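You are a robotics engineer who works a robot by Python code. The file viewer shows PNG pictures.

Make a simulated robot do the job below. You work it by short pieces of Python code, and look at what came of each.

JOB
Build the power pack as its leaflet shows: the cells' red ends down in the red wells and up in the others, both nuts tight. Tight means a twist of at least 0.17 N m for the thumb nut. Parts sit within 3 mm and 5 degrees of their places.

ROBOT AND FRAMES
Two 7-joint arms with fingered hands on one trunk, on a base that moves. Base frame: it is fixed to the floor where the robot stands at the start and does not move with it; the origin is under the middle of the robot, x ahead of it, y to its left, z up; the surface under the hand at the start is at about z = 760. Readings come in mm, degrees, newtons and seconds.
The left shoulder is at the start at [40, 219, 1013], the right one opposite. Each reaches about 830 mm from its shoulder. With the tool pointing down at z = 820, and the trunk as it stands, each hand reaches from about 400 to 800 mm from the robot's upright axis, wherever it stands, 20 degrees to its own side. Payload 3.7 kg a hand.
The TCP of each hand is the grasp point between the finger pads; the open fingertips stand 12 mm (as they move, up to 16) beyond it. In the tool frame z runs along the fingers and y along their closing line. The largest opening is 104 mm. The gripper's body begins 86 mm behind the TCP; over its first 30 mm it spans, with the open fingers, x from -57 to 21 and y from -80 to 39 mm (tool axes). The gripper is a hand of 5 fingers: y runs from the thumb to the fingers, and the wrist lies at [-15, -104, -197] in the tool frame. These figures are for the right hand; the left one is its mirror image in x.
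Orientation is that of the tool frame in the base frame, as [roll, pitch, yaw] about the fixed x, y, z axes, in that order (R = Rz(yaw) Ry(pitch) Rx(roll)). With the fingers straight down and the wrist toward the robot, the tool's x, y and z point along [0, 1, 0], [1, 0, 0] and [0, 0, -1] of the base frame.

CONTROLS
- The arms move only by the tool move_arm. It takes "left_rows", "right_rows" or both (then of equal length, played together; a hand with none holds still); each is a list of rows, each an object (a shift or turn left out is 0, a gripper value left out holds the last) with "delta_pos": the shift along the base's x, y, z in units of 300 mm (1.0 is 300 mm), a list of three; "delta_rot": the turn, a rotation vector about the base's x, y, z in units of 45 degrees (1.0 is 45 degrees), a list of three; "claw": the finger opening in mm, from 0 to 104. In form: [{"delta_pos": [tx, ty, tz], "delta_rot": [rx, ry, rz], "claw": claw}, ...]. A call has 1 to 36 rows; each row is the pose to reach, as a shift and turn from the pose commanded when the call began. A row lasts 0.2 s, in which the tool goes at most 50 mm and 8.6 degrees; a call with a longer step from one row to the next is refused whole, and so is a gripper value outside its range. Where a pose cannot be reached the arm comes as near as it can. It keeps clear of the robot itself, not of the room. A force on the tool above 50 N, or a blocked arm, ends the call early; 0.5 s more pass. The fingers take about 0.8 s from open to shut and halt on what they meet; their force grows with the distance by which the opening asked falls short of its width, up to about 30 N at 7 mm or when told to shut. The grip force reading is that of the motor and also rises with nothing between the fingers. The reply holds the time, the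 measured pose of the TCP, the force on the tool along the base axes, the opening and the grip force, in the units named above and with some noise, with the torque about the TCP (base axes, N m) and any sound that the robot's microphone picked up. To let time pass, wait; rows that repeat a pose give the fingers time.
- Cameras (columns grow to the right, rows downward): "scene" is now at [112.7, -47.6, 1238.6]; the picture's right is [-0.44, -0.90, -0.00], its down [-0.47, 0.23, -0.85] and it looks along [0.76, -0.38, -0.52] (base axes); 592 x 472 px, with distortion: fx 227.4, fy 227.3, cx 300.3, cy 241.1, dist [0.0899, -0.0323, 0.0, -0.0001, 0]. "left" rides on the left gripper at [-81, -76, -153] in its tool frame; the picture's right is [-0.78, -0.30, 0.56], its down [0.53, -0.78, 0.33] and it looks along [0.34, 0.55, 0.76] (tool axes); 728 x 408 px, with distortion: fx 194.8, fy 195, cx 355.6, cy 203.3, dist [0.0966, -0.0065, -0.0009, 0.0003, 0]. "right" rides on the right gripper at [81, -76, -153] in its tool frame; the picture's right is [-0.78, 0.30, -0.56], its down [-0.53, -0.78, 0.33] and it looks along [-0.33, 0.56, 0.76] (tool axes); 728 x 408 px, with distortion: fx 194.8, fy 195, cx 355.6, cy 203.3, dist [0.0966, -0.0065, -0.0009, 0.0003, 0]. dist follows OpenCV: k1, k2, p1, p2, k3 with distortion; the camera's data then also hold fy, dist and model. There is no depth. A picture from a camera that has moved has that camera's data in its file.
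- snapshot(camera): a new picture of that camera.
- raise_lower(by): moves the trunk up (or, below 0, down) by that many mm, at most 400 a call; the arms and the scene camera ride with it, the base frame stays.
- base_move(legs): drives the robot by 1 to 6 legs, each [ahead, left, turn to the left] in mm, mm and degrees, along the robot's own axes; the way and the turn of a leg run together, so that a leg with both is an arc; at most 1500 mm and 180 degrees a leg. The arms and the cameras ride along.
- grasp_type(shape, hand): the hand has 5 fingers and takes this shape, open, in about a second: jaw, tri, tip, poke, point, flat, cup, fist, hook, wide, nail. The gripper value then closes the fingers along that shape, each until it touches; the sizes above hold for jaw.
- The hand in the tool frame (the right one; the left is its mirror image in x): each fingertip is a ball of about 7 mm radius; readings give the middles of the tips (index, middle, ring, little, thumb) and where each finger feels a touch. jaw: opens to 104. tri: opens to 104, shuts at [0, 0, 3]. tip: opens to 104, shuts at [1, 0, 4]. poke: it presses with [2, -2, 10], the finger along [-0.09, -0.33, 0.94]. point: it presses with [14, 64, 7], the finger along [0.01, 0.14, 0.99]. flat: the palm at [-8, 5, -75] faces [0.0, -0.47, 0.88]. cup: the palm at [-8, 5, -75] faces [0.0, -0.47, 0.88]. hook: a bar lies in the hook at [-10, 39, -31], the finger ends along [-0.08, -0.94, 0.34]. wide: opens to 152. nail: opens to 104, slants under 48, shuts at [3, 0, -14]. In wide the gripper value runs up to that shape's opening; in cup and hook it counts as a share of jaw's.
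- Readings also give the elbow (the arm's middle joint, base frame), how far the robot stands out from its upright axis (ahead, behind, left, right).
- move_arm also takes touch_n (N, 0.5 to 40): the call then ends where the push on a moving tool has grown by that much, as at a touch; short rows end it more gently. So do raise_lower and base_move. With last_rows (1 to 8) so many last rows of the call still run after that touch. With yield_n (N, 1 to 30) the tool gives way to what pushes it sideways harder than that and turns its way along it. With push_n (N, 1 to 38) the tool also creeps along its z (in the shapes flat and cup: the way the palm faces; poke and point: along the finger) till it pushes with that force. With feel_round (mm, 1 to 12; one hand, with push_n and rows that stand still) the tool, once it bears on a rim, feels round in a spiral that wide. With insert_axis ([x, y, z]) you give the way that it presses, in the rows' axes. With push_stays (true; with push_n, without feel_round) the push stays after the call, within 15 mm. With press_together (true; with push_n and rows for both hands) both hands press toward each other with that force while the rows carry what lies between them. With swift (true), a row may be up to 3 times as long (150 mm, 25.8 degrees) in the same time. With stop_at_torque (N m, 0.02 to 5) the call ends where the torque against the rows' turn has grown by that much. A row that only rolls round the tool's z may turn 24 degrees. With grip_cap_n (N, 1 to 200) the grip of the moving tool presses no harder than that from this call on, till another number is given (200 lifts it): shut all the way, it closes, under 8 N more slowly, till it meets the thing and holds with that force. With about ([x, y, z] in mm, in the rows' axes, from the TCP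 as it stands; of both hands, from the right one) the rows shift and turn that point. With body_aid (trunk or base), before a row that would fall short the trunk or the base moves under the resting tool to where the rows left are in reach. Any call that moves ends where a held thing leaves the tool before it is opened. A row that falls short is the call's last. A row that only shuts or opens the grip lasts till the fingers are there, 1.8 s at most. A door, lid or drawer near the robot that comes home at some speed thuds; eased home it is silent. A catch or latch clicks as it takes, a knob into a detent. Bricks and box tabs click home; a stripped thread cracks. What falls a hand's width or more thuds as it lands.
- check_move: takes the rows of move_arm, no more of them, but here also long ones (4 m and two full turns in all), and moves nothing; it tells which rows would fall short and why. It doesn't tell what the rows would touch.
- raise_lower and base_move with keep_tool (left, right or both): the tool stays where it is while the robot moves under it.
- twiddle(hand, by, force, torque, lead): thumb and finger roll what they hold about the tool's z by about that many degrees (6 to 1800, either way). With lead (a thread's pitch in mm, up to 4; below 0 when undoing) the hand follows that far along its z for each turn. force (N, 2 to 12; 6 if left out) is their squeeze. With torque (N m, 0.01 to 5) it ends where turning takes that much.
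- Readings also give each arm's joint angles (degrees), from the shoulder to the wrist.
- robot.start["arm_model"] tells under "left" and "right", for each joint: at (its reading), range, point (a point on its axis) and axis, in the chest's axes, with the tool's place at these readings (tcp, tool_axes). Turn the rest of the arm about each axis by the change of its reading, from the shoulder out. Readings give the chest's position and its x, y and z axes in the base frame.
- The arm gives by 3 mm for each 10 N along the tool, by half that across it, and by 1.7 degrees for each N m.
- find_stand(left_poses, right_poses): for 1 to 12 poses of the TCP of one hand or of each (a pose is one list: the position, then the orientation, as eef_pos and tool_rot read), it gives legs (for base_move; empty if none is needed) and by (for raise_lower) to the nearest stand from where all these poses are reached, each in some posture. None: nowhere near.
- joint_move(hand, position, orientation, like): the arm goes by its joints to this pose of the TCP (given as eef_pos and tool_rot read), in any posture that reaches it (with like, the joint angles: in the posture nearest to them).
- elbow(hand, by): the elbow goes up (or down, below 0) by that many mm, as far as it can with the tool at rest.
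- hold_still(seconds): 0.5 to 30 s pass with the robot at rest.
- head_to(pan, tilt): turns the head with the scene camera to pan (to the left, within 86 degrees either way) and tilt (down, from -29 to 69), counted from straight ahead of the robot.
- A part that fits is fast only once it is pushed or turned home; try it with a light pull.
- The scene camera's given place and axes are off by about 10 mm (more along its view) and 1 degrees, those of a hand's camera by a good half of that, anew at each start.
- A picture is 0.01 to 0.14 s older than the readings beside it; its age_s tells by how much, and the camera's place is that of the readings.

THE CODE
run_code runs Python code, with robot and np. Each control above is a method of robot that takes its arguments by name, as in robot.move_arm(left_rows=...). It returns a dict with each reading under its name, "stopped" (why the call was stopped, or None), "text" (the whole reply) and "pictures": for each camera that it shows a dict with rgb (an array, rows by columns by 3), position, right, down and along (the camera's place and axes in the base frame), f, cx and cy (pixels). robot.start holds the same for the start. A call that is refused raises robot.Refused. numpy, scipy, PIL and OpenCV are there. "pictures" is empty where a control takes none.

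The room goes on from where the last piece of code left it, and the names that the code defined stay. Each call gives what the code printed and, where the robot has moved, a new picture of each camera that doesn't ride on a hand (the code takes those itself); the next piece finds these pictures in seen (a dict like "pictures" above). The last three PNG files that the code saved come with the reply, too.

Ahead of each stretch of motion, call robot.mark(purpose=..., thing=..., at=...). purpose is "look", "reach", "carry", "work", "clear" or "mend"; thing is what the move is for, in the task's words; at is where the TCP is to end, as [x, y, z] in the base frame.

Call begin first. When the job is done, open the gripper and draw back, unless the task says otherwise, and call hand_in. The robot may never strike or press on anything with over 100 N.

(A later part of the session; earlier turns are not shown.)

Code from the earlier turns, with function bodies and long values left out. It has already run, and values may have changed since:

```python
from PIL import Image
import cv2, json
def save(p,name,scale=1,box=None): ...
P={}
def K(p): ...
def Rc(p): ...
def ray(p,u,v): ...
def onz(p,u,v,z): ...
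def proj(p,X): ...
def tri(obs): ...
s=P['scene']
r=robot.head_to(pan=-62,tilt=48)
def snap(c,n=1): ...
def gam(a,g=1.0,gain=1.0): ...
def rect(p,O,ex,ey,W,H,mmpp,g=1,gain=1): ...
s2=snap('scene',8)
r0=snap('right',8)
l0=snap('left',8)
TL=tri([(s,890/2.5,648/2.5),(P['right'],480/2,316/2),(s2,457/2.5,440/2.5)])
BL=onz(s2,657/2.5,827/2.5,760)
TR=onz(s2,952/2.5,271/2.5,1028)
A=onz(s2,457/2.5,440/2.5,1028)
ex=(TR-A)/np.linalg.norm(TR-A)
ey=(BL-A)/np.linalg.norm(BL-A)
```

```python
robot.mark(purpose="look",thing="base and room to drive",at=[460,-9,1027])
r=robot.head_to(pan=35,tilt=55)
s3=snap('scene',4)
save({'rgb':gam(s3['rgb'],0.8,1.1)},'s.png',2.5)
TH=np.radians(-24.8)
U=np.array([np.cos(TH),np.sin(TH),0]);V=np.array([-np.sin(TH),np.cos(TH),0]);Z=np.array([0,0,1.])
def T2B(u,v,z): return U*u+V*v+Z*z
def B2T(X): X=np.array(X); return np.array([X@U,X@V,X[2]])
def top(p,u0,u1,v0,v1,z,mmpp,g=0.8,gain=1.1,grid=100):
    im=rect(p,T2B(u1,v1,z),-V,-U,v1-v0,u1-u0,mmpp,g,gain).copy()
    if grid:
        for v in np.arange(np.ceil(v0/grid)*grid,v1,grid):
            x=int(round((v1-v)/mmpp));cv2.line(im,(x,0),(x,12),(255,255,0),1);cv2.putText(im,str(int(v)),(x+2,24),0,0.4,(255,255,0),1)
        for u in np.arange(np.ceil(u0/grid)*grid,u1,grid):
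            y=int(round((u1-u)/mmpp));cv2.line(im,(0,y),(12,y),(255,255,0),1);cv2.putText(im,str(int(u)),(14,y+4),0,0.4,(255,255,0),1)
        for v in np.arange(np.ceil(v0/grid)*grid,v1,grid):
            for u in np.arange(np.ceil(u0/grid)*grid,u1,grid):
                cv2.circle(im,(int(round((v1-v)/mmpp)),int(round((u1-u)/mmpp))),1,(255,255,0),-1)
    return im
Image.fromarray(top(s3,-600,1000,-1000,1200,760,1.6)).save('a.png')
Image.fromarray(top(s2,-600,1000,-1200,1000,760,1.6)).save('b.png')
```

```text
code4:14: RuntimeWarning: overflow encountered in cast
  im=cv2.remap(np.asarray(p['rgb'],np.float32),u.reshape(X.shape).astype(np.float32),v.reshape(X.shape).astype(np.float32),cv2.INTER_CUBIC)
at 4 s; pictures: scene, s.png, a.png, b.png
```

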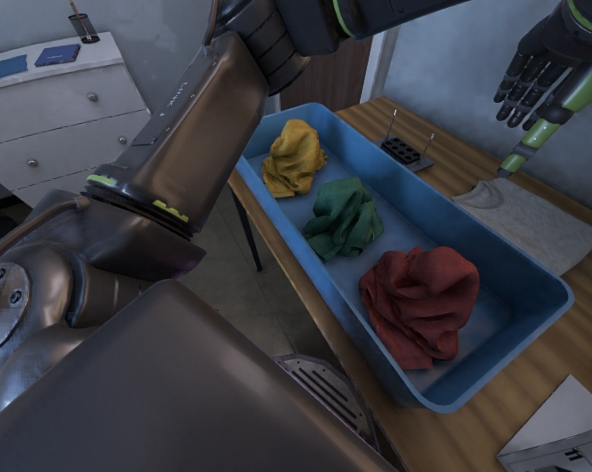

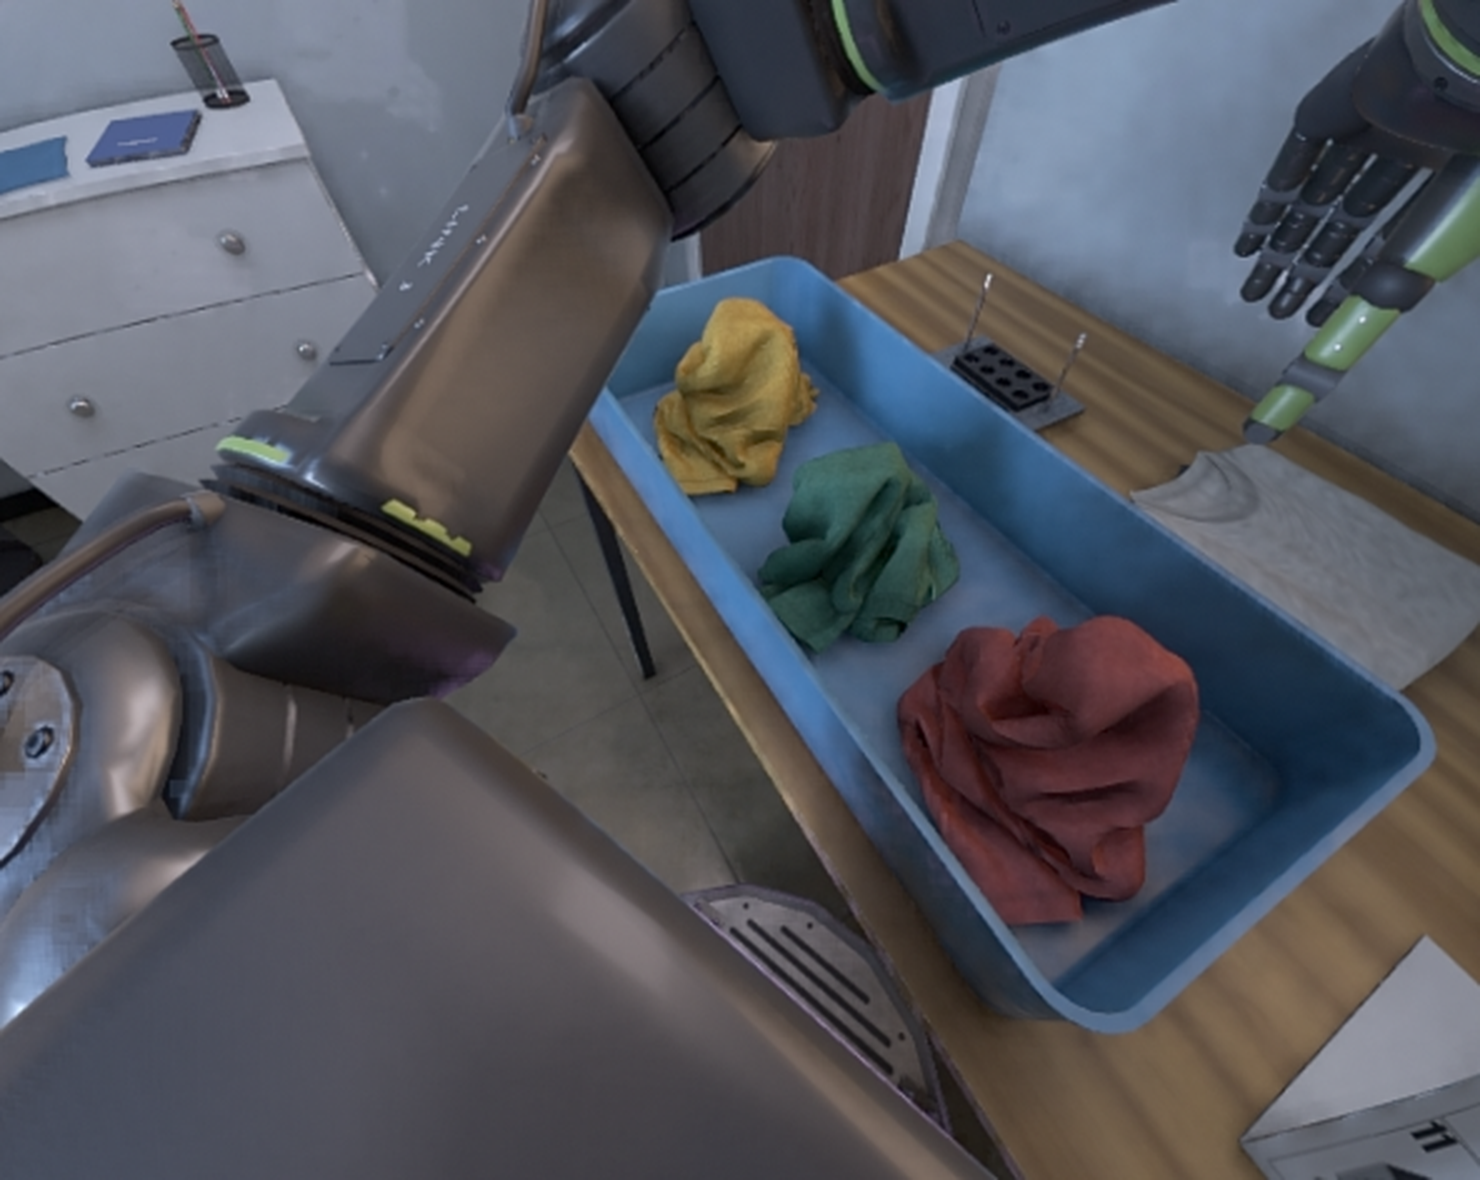

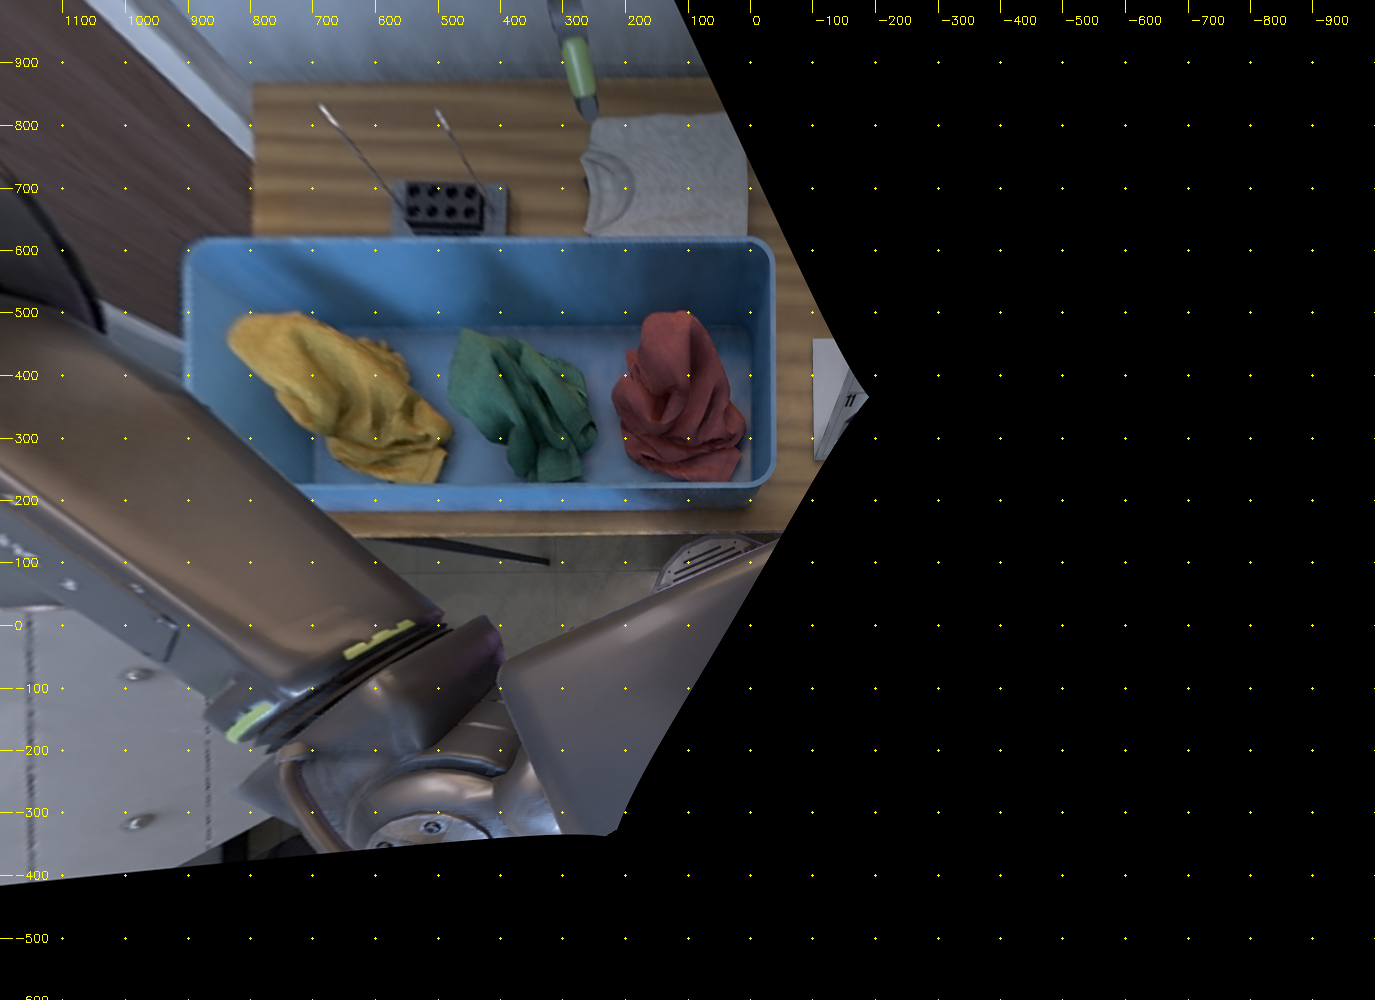

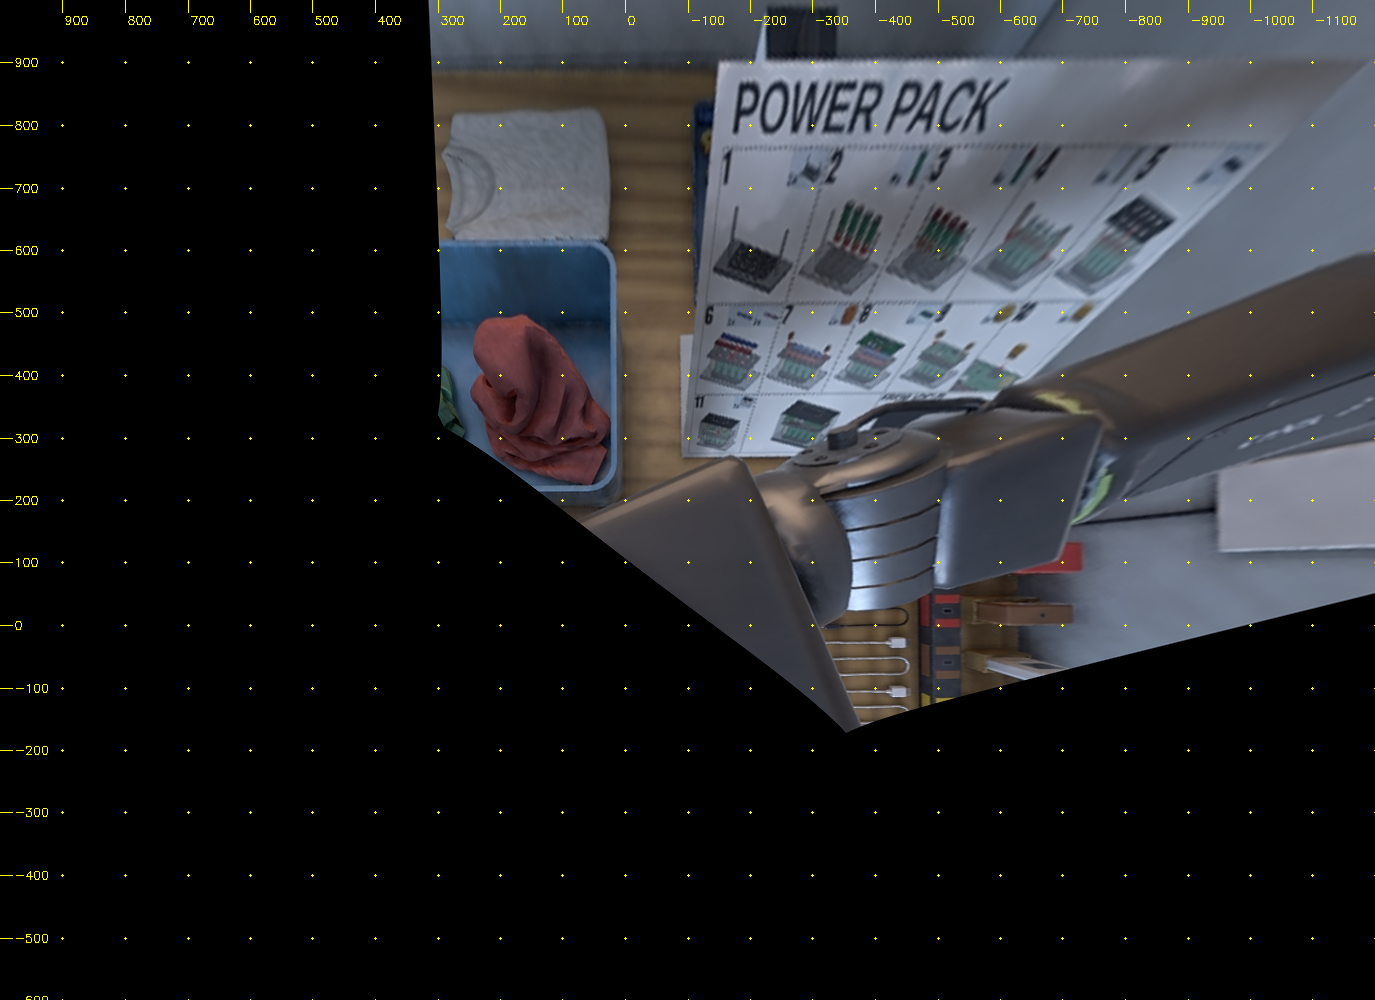

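```python
import time, warnings
warnings.filterwarnings('ignore')
Image.fromarray(top(r0,440,880,-640,-60,768,0.5,0.7,1.3,50)).save('a.png')
Image.fromarray(top(l0,440,880,-400,180,768,0.5,0.7,1.3,50)).save('b.png')
Image.fromarray(top(snap('scene',8),560,860,350,720,790,0.3,0.6,1.5,50)).save('c.png')
for uv in [(1280,37),(1290,8),(1480,55),(1365,50)]:
    d=ray(s,uv[0]/2.5,uv[1]/2.5);o=B2T(s['position']);d=B2T(d)
    print(uv,[o+d*(v-o[1])/d[1] for v in (-400,-500,-620)])
print(B2T(s['position']))
print(B2T(onz(s,1135/2.5,607/2.5,760)))
print('post',[B2T(tri([(s,a[0]/2.5,a[1]/2.5),(s3,b[0]/2.5,b[1]/2.5)])[0]) for a,b in [((218,651),(989,275)),((358,651),(1083,334))]])
print('leg',B2T(onz(s3,648/2.5,678/2.5,0)),'dresser',B2T(onz(s3,82/2.5,522/2.5,0)))
for uv in [(690,897),(740,885),(810,900),(880,960),(930,1040),(945,1120)]:
    print([B2T(onz(s3,uv[0]/2.5,uv[1]/2.5,z)) for z in (200,300)])
```

```text
(1280, 37) [array([ 707.5, -400. , 1360. ]), array([ 852.3, -500. , 1390. ]), array([1026.1, -620. , 1426.1])]
(1290, 8) [array([ 706.4, -400. , 1376.2]), array([ 851. , -500. , 1410.2]), array([1024.5, -620. , 1451.1])]
(1480, 55) [array([ 535.2, -400. , 1324.7]), array([ 637.4, -500. , 1346. ]), array([ 760. , -620. , 1371.6])]
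(1365, 50) [array([ 621.7, -400. , 1337.9]), array([ 745.3, -500. , 1362.4]), array([ 893.7, -620. , 1391.9])]
[ 122.3    4.1 1238.6]
[ 870.7 -604.   760. ]
post [array([604.3, 508. , 892. ]), array([599. , 377.3, 892.4])]
leg [166.  741.5   0. ] dresser [-934.6 1944.2    0. ]
[array([ 50.2, 249.9, 200. ]), array([ 51.2, 232.5, 300. ])]
[array([125.2, 224.7, 200. ]), array([118.7, 209.9, 300. ])]
[array([208.8, 152.5, 200. ]), array([194. , 144.9, 300. ])]
[array([254.7,  38.9, 200. ]), array([235.3,  42.7, 300. ])]
[array([257.5, -64.8, 200. ]), array([237.8, -50.7, 300. ])]
[array([ 221.3, -133.9,  200. ]), array([ 205.2, -112.9,  300. ])]
at 4 s; pictures: a.png, b.png, c.png
```

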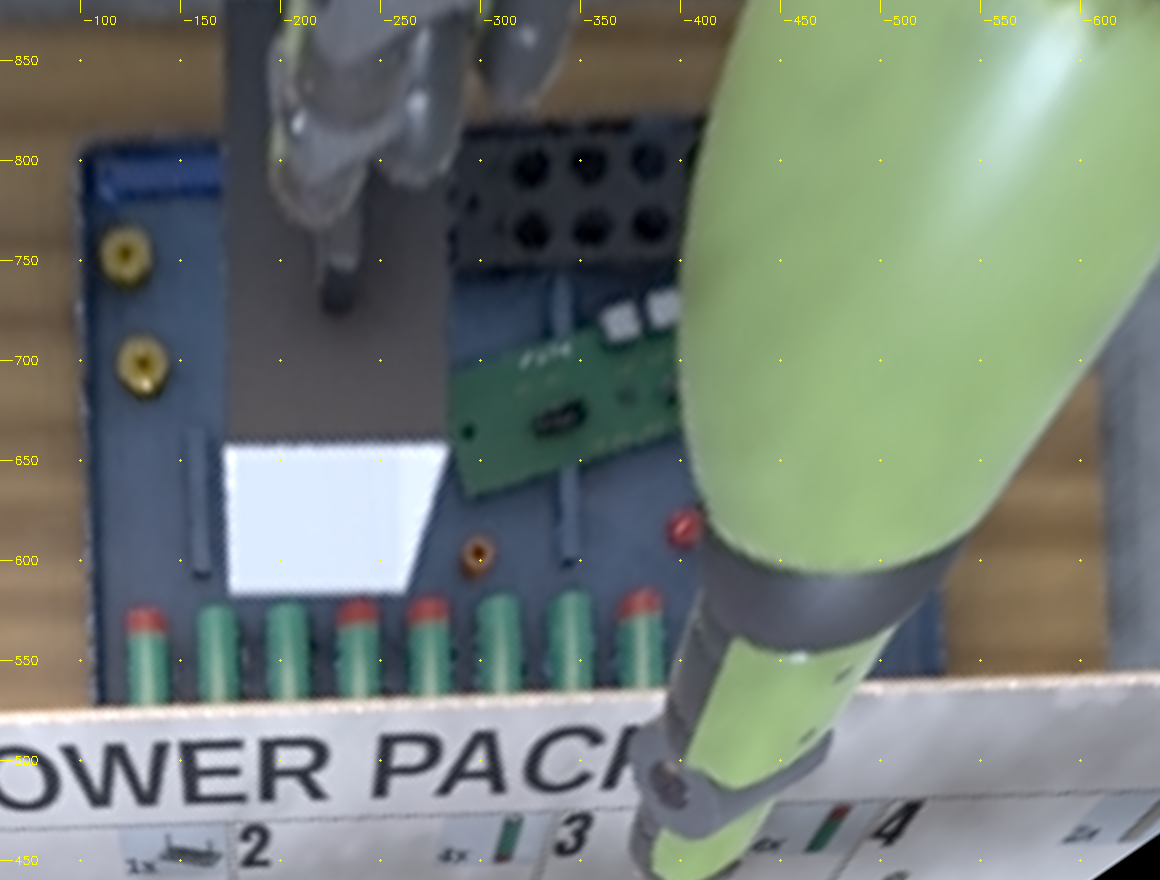

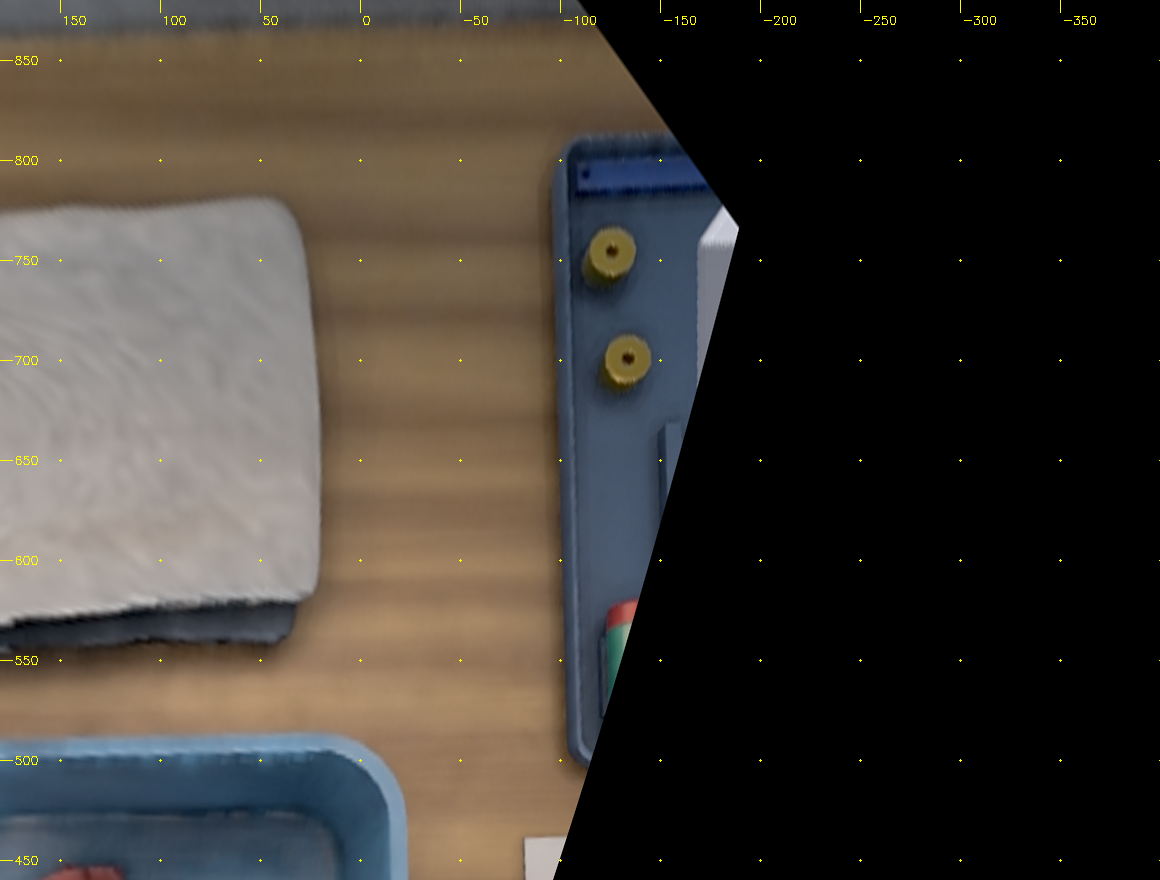

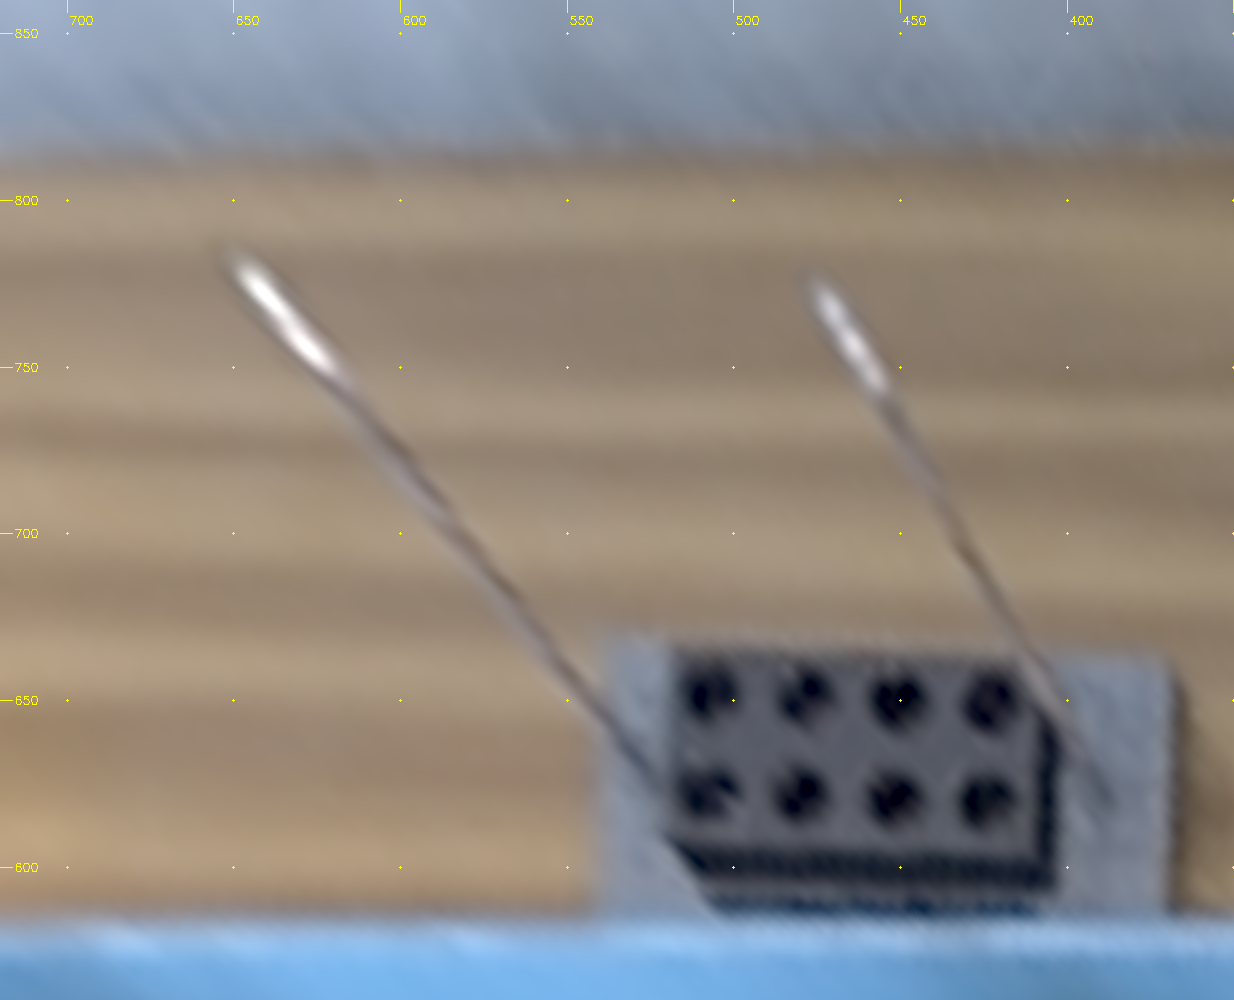

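```python
robot.mark(purpose="look",thing="shelf over the tray",at=[297.5,-380.8,1088.8])
r=robot.head_to(pan=-80,tilt=8)
s4=snap('scene',4)
save({'rgb':gam(s4['rgb'],0.8,1.1)},'s.png',2.5)
print(B2T(s4['position']))
```

```text
[  81.1  -81.7 1282.4]
at 6 s; pictures: scene, s.png
```

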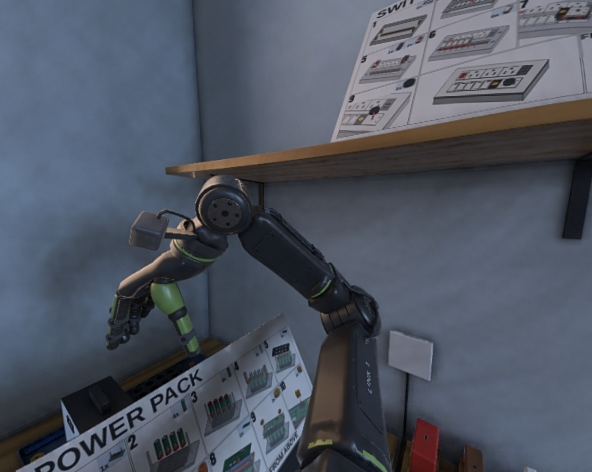

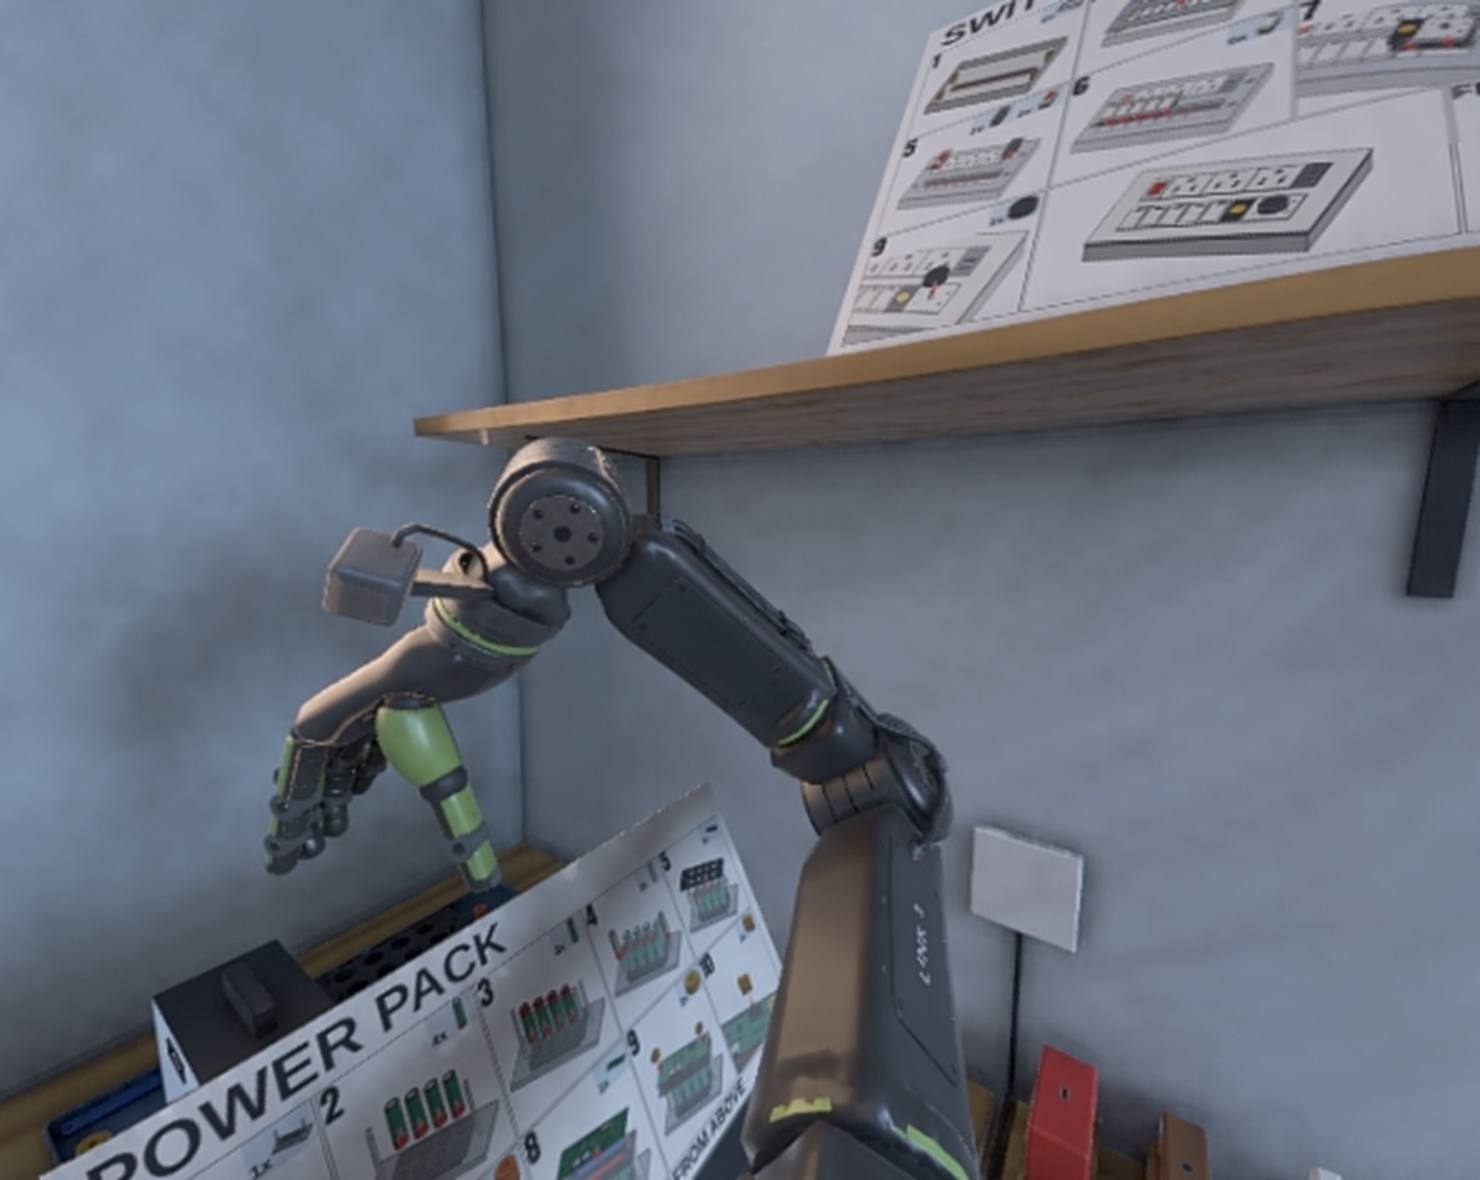

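```python
from scipy.spatial.transform import Rotation as Rot
from scipy.optimize import least_squares
print(B2T(tri([(s,1280/2.5,37/2.5),(s4,415/2.5,435/2.5)])[0]))
AM=robot.start['arm_model']
def fkc(h,q):
    m=AM[h];R=np.eye(3);t=np.zeros(3);pts=[];axs=[]
    for i in range(7):
        a=np.array(m['axis'][i]);a=a/np.linalg.norm(a);p=np.array(m['point'][i])
        pts.append(R@p+t);axs.append(R@a)
        Ri=Rot.from_rotvec(a*np.radians(q[i]-m['at'][i])).as_matrix()
        t=t+R@(p-Ri@p);R=R@Ri
    return R@np.array(m['tcp'])+t,R@np.array(m['tool_axes']).T,np.array(pts),np.array(axs)
for h in ('left','right'):
    p,R,pts,axs=fkc(h,[0,0,0,0,0,0,0]);print(h,p,'\n',np.round(R,2).tolist(),'\n',pts,'\n',np.round(axs,2).tolist())
print(robot.check_move(right_rows=[{'delta_pos':[0.9,0,-0.9]}])['text'])
import inspect
print([a for a in dir(robot) if not a.startswith('_')])
```

```text
[ 668.6 -371.2 1356.9]
left [   4.6  204.5 -830.2] 
 [[0.0, 0.8, -0.6], [1.0, -0.0, -0.0], [-0.0, -0.6, -0.8]] 
 [[  39.5  152.5    0.3]
 [  39.5  221.     0.2]
 [  39.5  220.8  -95. ]
 [  59.7  220.4 -317.1]
 [  39.8  220.3 -410.8]
 [  39.8  219.9 -609.9]
 [  39.8  219.9 -664.9]] 
 [[0.0, -1.0, 0.0], [1.0, 0.0, 0.0], [-0.0, 0.0, 1.0], [0.0, -1.0, 0.0], [-0.0, 0.0, 1.0], [-0.0, -1.0, 0.0], [-0.0, 0.0, 1.0]]
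right [   4.6 -203.6 -829.4] 
 [[-0.0, 0.8, -0.6], [1.0, -0.0, -0.0], [-0.0, -0.6, -0.8]] 
 [[  39.5 -148.8    0.9]
 [  39.5 -217.3    1. ]
 [  39.6 -217.5  -94.2]
 [  59.6 -217.8 -316.1]
 [  39.6 -218.  -409.8]
 [  39.7 -218.2 -609. ]
 [  39.7 -218.3 -663.9]] 
 [[0.0, -1.0, 0.0], [-1.0, -0.0, -0.0], [0.0, -0.0, -1.0], [0.0, -1.0, 0.0], [0.0, -0.0, -1.0], [0.0, -1.0, 0.0], [0.0, -0.0, -1.0]]
every row is in reach
right fingertips at the last pose, as now bent (base frame): [[625.0, -374.0, 817.0], [626.0, -391.0, 816.0], [626.0, -408.0, 820.0], [624.0, -423.0, 839.0], [508.0, -380.0, 818.0]]
['Refused', 'start']
at 6 s; pictures: scene
```

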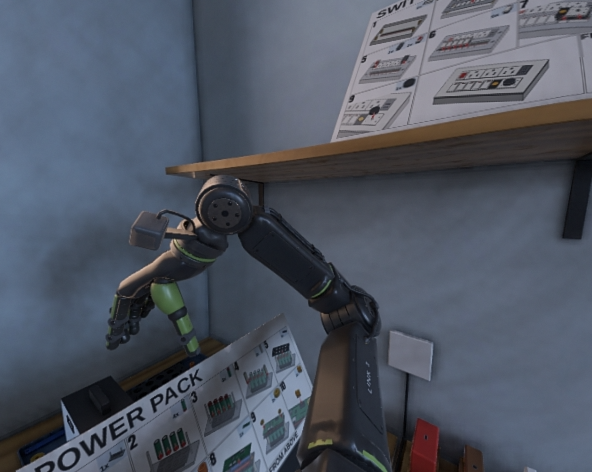

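```python
def Rx(a): c,s_=np.cos(a),np.sin(a);return np.array([[1,0,0],[0,c,-s_],[0,s_,c]])
def Ry(a): c,s_=np.cos(a),np.sin(a);return np.array([[c,0,s_],[0,1,0],[-s_,0,c]])
def Rz(a): c,s_=np.cos(a),np.sin(a);return np.array([[c,-s_,0],[s_,c,0],[0,0,1]])
rad=np.radians;deg=np.degrees
LIM=np.array(AM['left']['range'])
SG={'left':1,'right':-1}
R0={h:fkc(h,[0]*7)[1] for h in SG}
for h in SG: R0[h]=Rot.from_matrix(np.array([[0,.798,-.602],[1,0,0],[0,-.602,-.798]])).as_matrix()
WT={'left':np.array([15,-104.5,-197.]),'right':np.array([-15,-104.5,-197.])}
def fk(h,q):
    g=SG[h];q=rad(q);S=np.array([39.5,g*219.2,0.5])
    R3=Ry(-q[0])@Rx(g*q[1])@Rz(g*q[2]);E=S+R3@[20,0,-317.];R4=R3@Ry(-q[3]);W=E+R4@[-20,0,-293.]
    R=R4@Rz(g*q[4])@Ry(-q[5])@Rz(g*q[6])@R0[h]
    return W-R@WT[h],R,S,E,W
def wrap(a): return (a+180)%360-180
def ik(h,p,R,phis=np.arange(-60,181,6)):
    g=SG[h];S=np.array([39.5,g*219.2,0.5]);W=p+R@WT[h];d=np.linalg.norm(W-S)
    a=np.hypot(20,317);b=np.hypot(20,293);c=(d*d-a*a-b*b)/(2*a*b)
    if abs(c)>1: return []
    q4=np.arccos(c)+np.arctan2(20,317)+np.arctan2(20,293)
    E0=np.array([20,0,-317.]);W0=E0+Ry(-q4)@[-20,0,-293.]
    n0=W0/d;e0=E0-n0*(E0@n0);e0/=np.linalg.norm(e0);F0=np.array([n0,e0,np.cross(n0,e0)]).T
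    n=(W-S)/d;dn=np.array([0,0,-1.])+n*n[2];dn/=np.linalg.norm(dn);out=g*np.cross(n,dn)
    res=[]
    for ph in phis:
        e=dn*np.cos(rad(ph))+out*np.sin(rad(ph))
        R3=np.array([n,e,np.cross(n,e)]).T@F0.T
        sx=-R3[1,2];ax=np.arcsin(np.clip(sx,-1,1));ay=np.arctan2(R3[0,2],R3[2,2]);az=np.arctan2(R3[1,0],R3[1,1])
        for (y_,x_,z_) in ((ay,ax,az),(ay+np.pi,np.pi-ax,az+np.pi)):
            q123=wrap(deg([-y_,g*x_,g*z_]))
            if np.any(q123<LIM[:3,0]) or np.any(q123>LIM[:3,1]): continue
            M=(R3@Ry(-q4)).T@R@R0[h].T
            b_=np.arccos(np.clip(M[2,2],-1,1));a_=np.arctan2(M[1,2],M[0,2]);c_=np.arctan2(M[2,1],-M[2,0])
            for (aa,bb,cc) in ((a_,b_,c_),(a_+np.pi,-b_,c_+np.pi)):
                q=np.r_[q123,deg(q4),wrap(deg([g*aa,-bb,g*cc]))]
                m=min((q-LIM[:,0]).min(),(LIM[:,1]-q).min())
                if m>0: res.append((ph,q,m))
    return res
def eul(r): return Rot.from_euler('xyz',r,degrees=True).as_matrix()
RT=np.array([U,V,Z])  # base->table
st=robot.start
for h in SG:
    C=np.array(st['chest position']);Rch=np.array(st['chest axes']).T
    p,R,S,E,W=fk(h,st[h+'_joint angles']);print(C+Rch@p,st[h+'_eef_pos'],C+Rch@E,st[h+'_elbow'])
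    sol=ik(h,p,R,np.arange(-60,181,1));b=min(sol,key=lambda x:np.abs(x[1]-st[h+'_joint angles']).sum());print(b)
# bin corners
for a,b in [((742,762),(1432,735))]:
    print(B2T(tri([(s,a[0]/2.5,a[1]/2.5),(s3,b[0]/2.5,b[1]/2.5),(s2,392/2.5,640/2.5),(r0,442/2,285/2),(l0,1150/2,435/2)])[0]))
for z in (860,870,880,890):
    print(z,B2T(onz(s3,1100/2.5,478/2.5,z)),B2T(onz(l0,900/2,443/2,z)),B2T(onz(s,400/2.5,762/2.5,z)),B2T(onz(r0,300/2,115/2,z)),B2T(onz(s3,720/2.5,268/2.5,z)),B2T(onz(s3,900/2.5,800/2.5,z)))
print('cover',B2T(tri([(s,880/2.5,590/2.5),(s4,275/2.5,941/2.5)])[0]),B2T(tri([(l0,1400/2,35/2),(r0,666/2,401/2)])[0]))
```

```text
[ 459.7  -10.1 1026.8] [460.1, -9.2, 1026.8] [ 336.3  275.5 1112. ] [337.5, 277.9, 1112.4]
(np.int64(85), array([ 106.9,   13.8,  -69.3,   96.8,   71.7, -107. ,   76.8]), np.float64(7.986543587334452))
[ 297.  -380.2 1089. ] [297.5, -380.8, 1088.8] [  22.3 -528.7 1087.9] [22.9, -529.7, 1088.7]
(np.int64(61), array([  25.6,  102. ,   28.8,  115.7,  108.3, -100. ,   31.4]), np.float64(14.977396407031023))
[463.6   5.6 875.8]
860 [496.3 246.4 860. ] [480.8 126.5 860. ] [485.6 295.3 860. ] [469.8 184.4 860. ] [395.7 725.4 860. ] [184.7 118.7 860. ]
870 [483.5 241.4 870. ] [477.9 125.  870. ] [476.  287.6 870. ] [466.  174.8 870. ] [385.8 706.3 870. ] [181.  117.5 870. ]
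880 [470.7 236.4 880. ] [475.  123.5 880. ] [466.4 279.9 880. ] [462.2 165.2 880. ] [376.  687.3 880. ] [177.4 116.2 880. ]
890 [457.9 231.5 890. ] [472.1 122.  890. ] [456.8 272.2 890. ] [458.5 155.6 890. ] [366.1 668.3 890. ] [173.7 115.  890. ]
cover [2766.9 -758.6 -320.3] [ 705.6 -165.3  768.2]
at 6 s; pictures: none, as the robot has not moved
```

```python
def boxd(P_,lo,hi):
    d=np.maximum(np.maximum(np.array(lo)-P_,P_-np.array(hi)),0);return np.linalg.norm(d,axis=-1)
LA=np.array([265,0,760.]);LD=np.array([150,0,270.]);LL=np.linalg.norm(LD);LD/=LL;LN=np.array([LD[2],0,-LD[0]])
def leafd(P_):
    Q=np.stack([(P_-LA)@LD,P_[...,1],(P_-LA)@LN],-1);return boxd(Q,[0,-514,-2],[LL,-86,4])
OBST={'bin':([178,0,700],[472,702,878]),'cover':([583,-266,700],[760,-172,875]),'handle':([635,-230,700],[710,-208,897]),'wall':([880,-2000,0],[2000,2000,3000]),'rwall':([-2000,-2000,0],[2000,-610,3000]),'shelf':([-300,-700,1350],[710,-370,1800]),'shirt':([555,15,700],[790,265,792]),'table':([145,-610,700],[880,795,760]),'side':([-600,-610,0],[150,-250,900])}
def armpts(h,S,E,W,p,R):
    g=SG[h]
    pts=[S+(E-S)*t for t in np.linspace(0.3,0.9,5)]+[E]+[E+(W-E)*t for t in np.linspace(0.15,0.9,6)]+[W]
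    rr=[55]*5+[65]+[45]*6+[50]
    hp=[([g*15,-75,-155],42),([g*15,-45,-115],42),([g*12,-10,-85],35),([-g*81,-76,-153],28),([-g*45,-85,-160],15)]
    for x,r_ in hp: pts.append(p+R@np.array(x,float));rr.append(r_)
    return np.array(pts),np.array(rr)
def clear(h,q,C,Rch,skip=()):
    p,R,S,E,W=fk(h,q);pts,rr=armpts(h,S,E,W,p,R);pts=C+pts@Rch.T
    ds={'leaf':(leafd(pts)-rr)}
    for k,(lo,hi) in OBST.items():
        if k not in skip: ds[k]=boxd(pts,lo,hi)-rr
    k=min(ds,key=lambda k:ds[k].min());return ds[k].min(),k,int(ds[k].argmin())
def down(yaw):  # tool down, y axis at yaw (deg) from +u toward +v
    return Rz(rad(yaw))@np.array([[0,1,0],[1,0,0],[0,0,-1.]])
def best(h,stand,p,R,skip=(),all_=False,phis=np.arange(-30,181,10)):
    u0,v0,hd,z0=stand;C=np.array([u0,v0,z0],float);Rch=Rz(rad(hd))
    sol=ik(h,Rch.T@(np.array(p,float)-C),Rch.T@R,phis)
    out=[(clear(h,q,C,Rch,skip),ph,q,m) for ph,q,m in sol]
    if all_: return out
    if not out: return None
    return max(out,key=lambda o:min(o[0][0],o[3]*4,40)+0.01*o[0][0]+0.02*o[3])
def show(b): return '   ---   ' if b is None else '%3d%s%d/%3d/%2d'%(b[0][0],b[0][1][:2],b[0][2],b[1],b[3])
for stand in [(0,0,0,1200),(0,0,25,1200),(0,0,25,1130),(0,100,25,1200),(0,100,45,1200),(0,0,45,1200),(0,0,60,1200),(0,200,0,1200),(0,200,25,1200),(50,100,25,1200)]:
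    print(stand)
    print('  cells R -90',[show(best('right',stand,(535,v,775),down(-90))) for v in (-133,-240,-379)])
    print('  cells R +90',[show(best('right',stand,(535,v,775),down(90))) for v in (-133,-240,-379)])
    print('  plate R',[show(best('right',stand,(775,-360,770),down(y))) for y in (0,)],'pcb',show(best('right',stand,(680,-370,770),down(15))),'bar',show(best('right',stand,(792,-170,770),down(0))),'corner',show(best('right',stand,(770,-490,770),down(-35))))
    print('  base L',[show(best('left',stand,(650,520,830),down(y))) for y in (-45,0,45,90)],'base R',[show(best('right',stand,(635,460,860),down(y))) for y in (0,45,90)])
```

```text
(0, 0, 0, 1200)
  cells R -90 [' -5le9/140/ 2', '  0le9/140/ 2', ' -7le9/140/ 2']
  cells R +90 [' -5co14/130/14', ' -1le8/140/ 6', '   ---   ']
  plate R ['   ---   '] pcb    ---    bar    ---    corner    ---   
  base L ['   ---   ', '   ---   ', '109bi14/-30/24', '   ---   '] base R ['   ---   ', '   ---   ', '   ---   ']
(0, 0, 25, 1200)
  cells R -90 [' 32le9/130/ 9', ' 22co14/130/ 7', '  5le9/130/ 6']
  cells R +90 [' -5co14/110/49', ' -1co14/120/41', '  3le8/140/19']
  plate R ['   ---   '] pcb  20le8/140/12 bar -31co14/110/20 corner    ---   
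  base L ['   ---   ', '   ---   ', '   ---   ', '   ---   '] base R ['   ---   ', '   ---   ', '   ---   ']
(0, 0, 25, 1130)
  cells R -90 [' 28le9/130/ 6', '  9le8/120/12', ' 29le10/170/ 8']
  cells R +90 [' -5co14/120/10', ' -1co14/150/10', ' 19le9/170/ 4']
  plate R [' -4le5/140/11'] pcb  31le8/160/ 0 bar -31co14/110/40 corner    ---   
  base L ['   ---   ', '   ---   ', '   ---   ', '   ---   '] base R ['   ---   ', '   ---   ', '   ---   ']
(0, 100, 25, 1200)
  cells R -90 [' 25le9/130/ 7', ' 10le9/130/ 6', ' -8le9/130/13']
  cells R +90 [' -5co14/120/40', ' -1co14/130/33', '   ---   ']
  plate R ['   ---   '] pcb  -4le7/170/ 0 bar    ---    corner    ---   
  base L ['   ---   ', '   ---   ', '   ---   ', '   ---   '] base R ['   ---   ', '   ---   ', '   ---   ']
(0, 100, 45, 1200)
  cells R -90 [' 24le9/120/30', ' 22co14/140/43', ' 36le10/180/30']
  cells R +90 [' -5co14/150/48', ' -1co14/170/51', '   ---   ']
  plate R ['   ---   '] pcb  20le7/180/25 bar -31co14/110/43 corner    ---   
  base L ['   ---   ', '   ---   ', '   ---   ', '   ---   '] base R ['110bi14/110/23', '116bi16/ 90/43', '   ---   ']
(0, 0, 45, 1200)
  cells R -90 [' 42co15/120/21', ' 22le9/120/31', ' 36co16/170/21']
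  cells R +90 [' -5co14/140/50', ' -1co14/150/48', ' 37le9/180/44']
  plate R [' 21co16/150/32'] pcb  38co16/160/54 bar -31co14/100/53 corner    ---   
  base L ['   ---   ', '   ---   ', '   ---   ', '   ---   '] base R ['   ---   ', '   ---   ', '   ---   ']
(0, 0, 60, 1200)
  cells R -90 [' 42co15/130/29', ' 22co14/150/35', ' 36co16/180/42']
  cells R +90 [' -5co14/170/43', ' -1co14/180/19', ' -4le8/130/ 1']
  plate R [' 21co16/180/30'] pcb  15le8/130/ 2 bar -31co14/-30/52 corner    ---   
  base L ['   ---   ', '   ---   ', '   ---   ', '   ---   '] base R ['   ---   ', '116bi16/100/31', '   ---   ']
(0, 200, 0, 1200)
  cells R -90 [' 19bi5/-30/ 8', '-12le9/140/ 3', '-30le8/ 10/35']
  cells R +90 ['-17le8/150/ 0', '   ---   ', '   ---   ']
  plate R ['   ---   '] pcb    ---    bar    ---    corner    ---   
  base L [' 96bi16/-20/24', '106bi13/ 70/58', '109bi14/ 90/48', '   ---   '] base R ['   ---   ', '   ---   ', '   ---   ']
(0, 200, 25, 1200)
  cells R -90 [' 12le9/130/ 6', ' -3le9/130/ 8', '-11le9/140/ 7']
  cells R +90 [' -5co14/130/31', ' -7le8/160/10', '   ---   ']
  plate R ['   ---   '] pcb    ---    bar    ---    corner    ---   
  base L ['   ---   ', '   ---   ', '   ---   ', '   ---   '] base R ['110bi14/ 80/14', '116bi16/ 90/28', '   ---   ']
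(50, 100, 25, 1200)
  cells R -90 [' 33le9/120/17', ' 11le9/120/24', ' 23le9/150/ 6']
  cells R +90 [' -5co14/120/48', ' -1co14/130/37', '  6le8/160/13']
  plate R ['   ---   '] pcb  28le8/150/ 7 bar -32co14/ 90/48 corner    ---   
  base L ['   ---   ', '   ---   ', '   ---   ', '   ---   '] base R ['   ---   ', '   ---   ', '   ---   ']
at 6 s; pictures: none, as the robot has not moved
```

```python
def bestyaw(h,stand,p,yaws,skip=()):
    bs=[(best(h,stand,p,down(y),skip),y) for y in yaws];bs=[b for b in bs if b[0] is not None]
    if not bs: return '---'
    b=max(bs,key=lambda o:min(o[0][0][0],o[0][3]*4,40)+0.01*o[0][0][0]+0.02*o[0][3]);return show(b[0])+'@%d'%b[1]
for stand in [(0,0,0,1100),(0,0,-25,1100),(0,0,-25,1200),(0,0,-45,1100),(0,0,-45,1200),(0,-50,-45,1150),(0,0,-60,1150),(0,0,-80,1150),(50,0,-45,1150),(0,100,-45,1150)]:
    print(stand)
    print('  cells L -90',[show(best('left',stand,(535,v,775),down(-90),('cover',))) for v in (-133,-240,-379)])
    print('  plate',bestyaw('left',stand,(775,-360,770),(0,-90)),'pcb',bestyaw('left',stand,(680,-370,770),(15,-75)),'bar',bestyaw('left',stand,(792,-170,770),(0,)),'corner',bestyaw('left',stand,(770,-490,770),(-35,-60,-90)),'rt',bestyaw('left',stand,(600,-490,770),(-35,-60,-90)))
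    print('  base L',[show(best('left',stand,(650,520,830),down(y))) for y in (-45,0,45,90)])
```

```text
(0, 0, 0, 1100)
  cells L -90 [' 47bi16/ 80/18', '   ---   ', '   ---   ']
  plate --- pcb --- bar --- corner --- rt ---
  base L ['   ---   ', '106bi13/ 80/26', '109bi14/ 90/41', '   ---   ']
(0, 0, -25, 1100)
  cells L -90 [' 47bi16/ 80/59', ' 43ha14/ 90/41', '   ---   ']
  plate --- pcb --- bar --- corner --- rt ---
  base L ['   ---   ', '106bi13/110/50', '109bi14/ 90/53', '120ta15/100/32']
(0, 0, -25, 1200)
  cells L -90 [' 47bi16/ 90/54', ' 43le9/ 90/34', '   ---   ']
  plate --- pcb --- bar --- corner --- rt ---
  base L ['   ---   ', '106bi13/ 60/46', '109bi14/ 90/59', '120ta15/100/39']
(0, 0, -45, 1100)
  cells L -90 [' 47bi16/ 80/42', ' 43ha14/ 80/56', ' 33le7/130/14']
  plate --- pcb --- bar -22co14/ 90/33@0 corner --- rt ---
  base L ['   ---   ', '106bi13/180/36', '109bi14/150/30', '120ta15/120/41']
(0, 0, -45, 1200)
  cells L -90 [' 47bi16/ 60/53', ' 43ha14/ 80/66', ' 27le7/130/15']
  plate --- pcb --- bar --- corner --- rt ---
  base L ['   ---   ', ' 78bi5/ 30/44', '109bi14/170/44', '119ta15/150/51']
(0, -50, -45, 1150)
  cells L -90 [' 47bi16/ 80/43', ' 43ha14/ 70/54', ' 39le7/100/45']
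  plate --- pcb --- bar -22co14/ 60/39@0 corner --- rt ---
  base L ['   ---   ', '106bi13/ 80/30', '109bi14/160/40', '120ta15/140/43']
(0, 0, -60, 1150)
  cells L -90 [' 47bi16/ 80/37', ' 43ha14/ 70/48', ' 50le7/ 80/68']
  plate --- pcb  15co13/120/28@-75 bar -22co14/ 70/52@0 corner --- rt ---
  base L ['   ---   ', '106bi13/130/17', '109bi14/140/18', '120ta15/120/25']
(0, 0, -80, 1150)
  cells L -90 [' 47bi16/140/31', ' 43ha14/130/37', ' 51le16/100/54']
  plate  33le3/140/11@0 pcb  41le3/120/28@15 bar -22co14/120/58@0 corner --- rt  42le3/120/27@-60
  base L ['   ---   ', '   ---   ', ' 67bi5/-30/14', '119ta15/130/10']
(50, 0, -45, 1150)
  cells L -90 [' 47bi16/ 80/37', ' 43ha14/ 70/50', ' 51le16/ 90/46']
  plate --- pcb --- bar -22co14/ 80/50@0 corner --- rt ---
  base L [' 96bi16/-10/19', '106bi13/180/34', '109bi14/170/31', '120ta15/150/38']
(0, 100, -45, 1150)
  cells L -90 [' 47bi16/ 70/60', ' 43ha14/ 90/52', '   ---   ']
  plate --- pcb --- bar --- corner --- rt ---
  base L [' 96bi16/170/44', '106bi13/160/33', '109bi14/140/35', '120ta15/130/45']
at 6 s; pictures: none, as the robot has not moved
```

```python
def poseB(pT,RTool):
    Rb=RT.T@RTool
    return [float(x) for x in np.r_[T2B(*pT),Rot.from_matrix(Rb).as_euler('xyz',degrees=True)]]
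def q_(**k):
    r=robot.find_stand(**k);print({a:b for a,b in r.items() if a not in('pictures',)})
    legs=r.get('legs')
    if legs:
        x=np.array([-1.7,-2.3]);hd=0.1
        for a,l,t in legs:
            x=x+Rz(rad(hd+t/2))[:2,:2]@[a,l];hd+=t
        print('   ->',B2T([x[0],x[1],0])[:2],hd+24.8)
q_(right_poses=[poseB((775,-360,775),down(0)),poseB((770,-490,775),down(0))])
q_(right_poses=[poseB((830,-200,775),down(0))])
q_(left_poses=[poseB((830,300,775),down(0))])
q_(left_poses=[poseB((840,300,800),down(180))])
q_(left_poses=[poseB((650,505,830),down(45))],right_poses=[poseB((540,-379,775),down(-90))])
q_(left_poses=[poseB((775,-360,775),down(0)),poseB((650,505,830),down(45))])
```

```text
{'stopped': None, 'text': 'legs: [[150.0, -75.0, 0.0]]\nby: 200.0', 'legs': [[150.0, -75.0, 0.0]], 'by': 200.0}
   -> [167.1  -7.7] 24.900000000000002
{'stopped': None, 'text': 'legs: [[150.0, -75.0, 0.0]]\nby: 200.0', 'legs': [[150.0, -75.0, 0.0]], 'by': 200.0}
   -> [167.1  -7.7] 24.900000000000002
{'stopped': None, 'text': 'legs: [[150.0, 0.0, 0.0], [0.0, 0.0, -60.0]]\nby: 200.0', 'legs': [[150.0, 0.0, 0.0], [0.0, 0.0, -60.0]], 'by': 200.0}
   -> [135.5  60.4] -35.099999999999994
{'stopped': None, 'text': 'legs: None\nby: None', 'legs': None, 'by': None}
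{'stopped': None, 'text': 'legs: [[150.0, 75.0, 0.0], [0.0, 0.0, -15.0]]\nby: 100.0', 'legs': [[150.0, 75.0, 0.0], [0.0, 0.0, -15.0]], 'by': 100.0}
   -> [103.9 128.4] 9.9
{'stopped': None, 'text': 'legs: None\nby: None', 'legs': None, 'by': None}
at 6 s; pictures: scene
```

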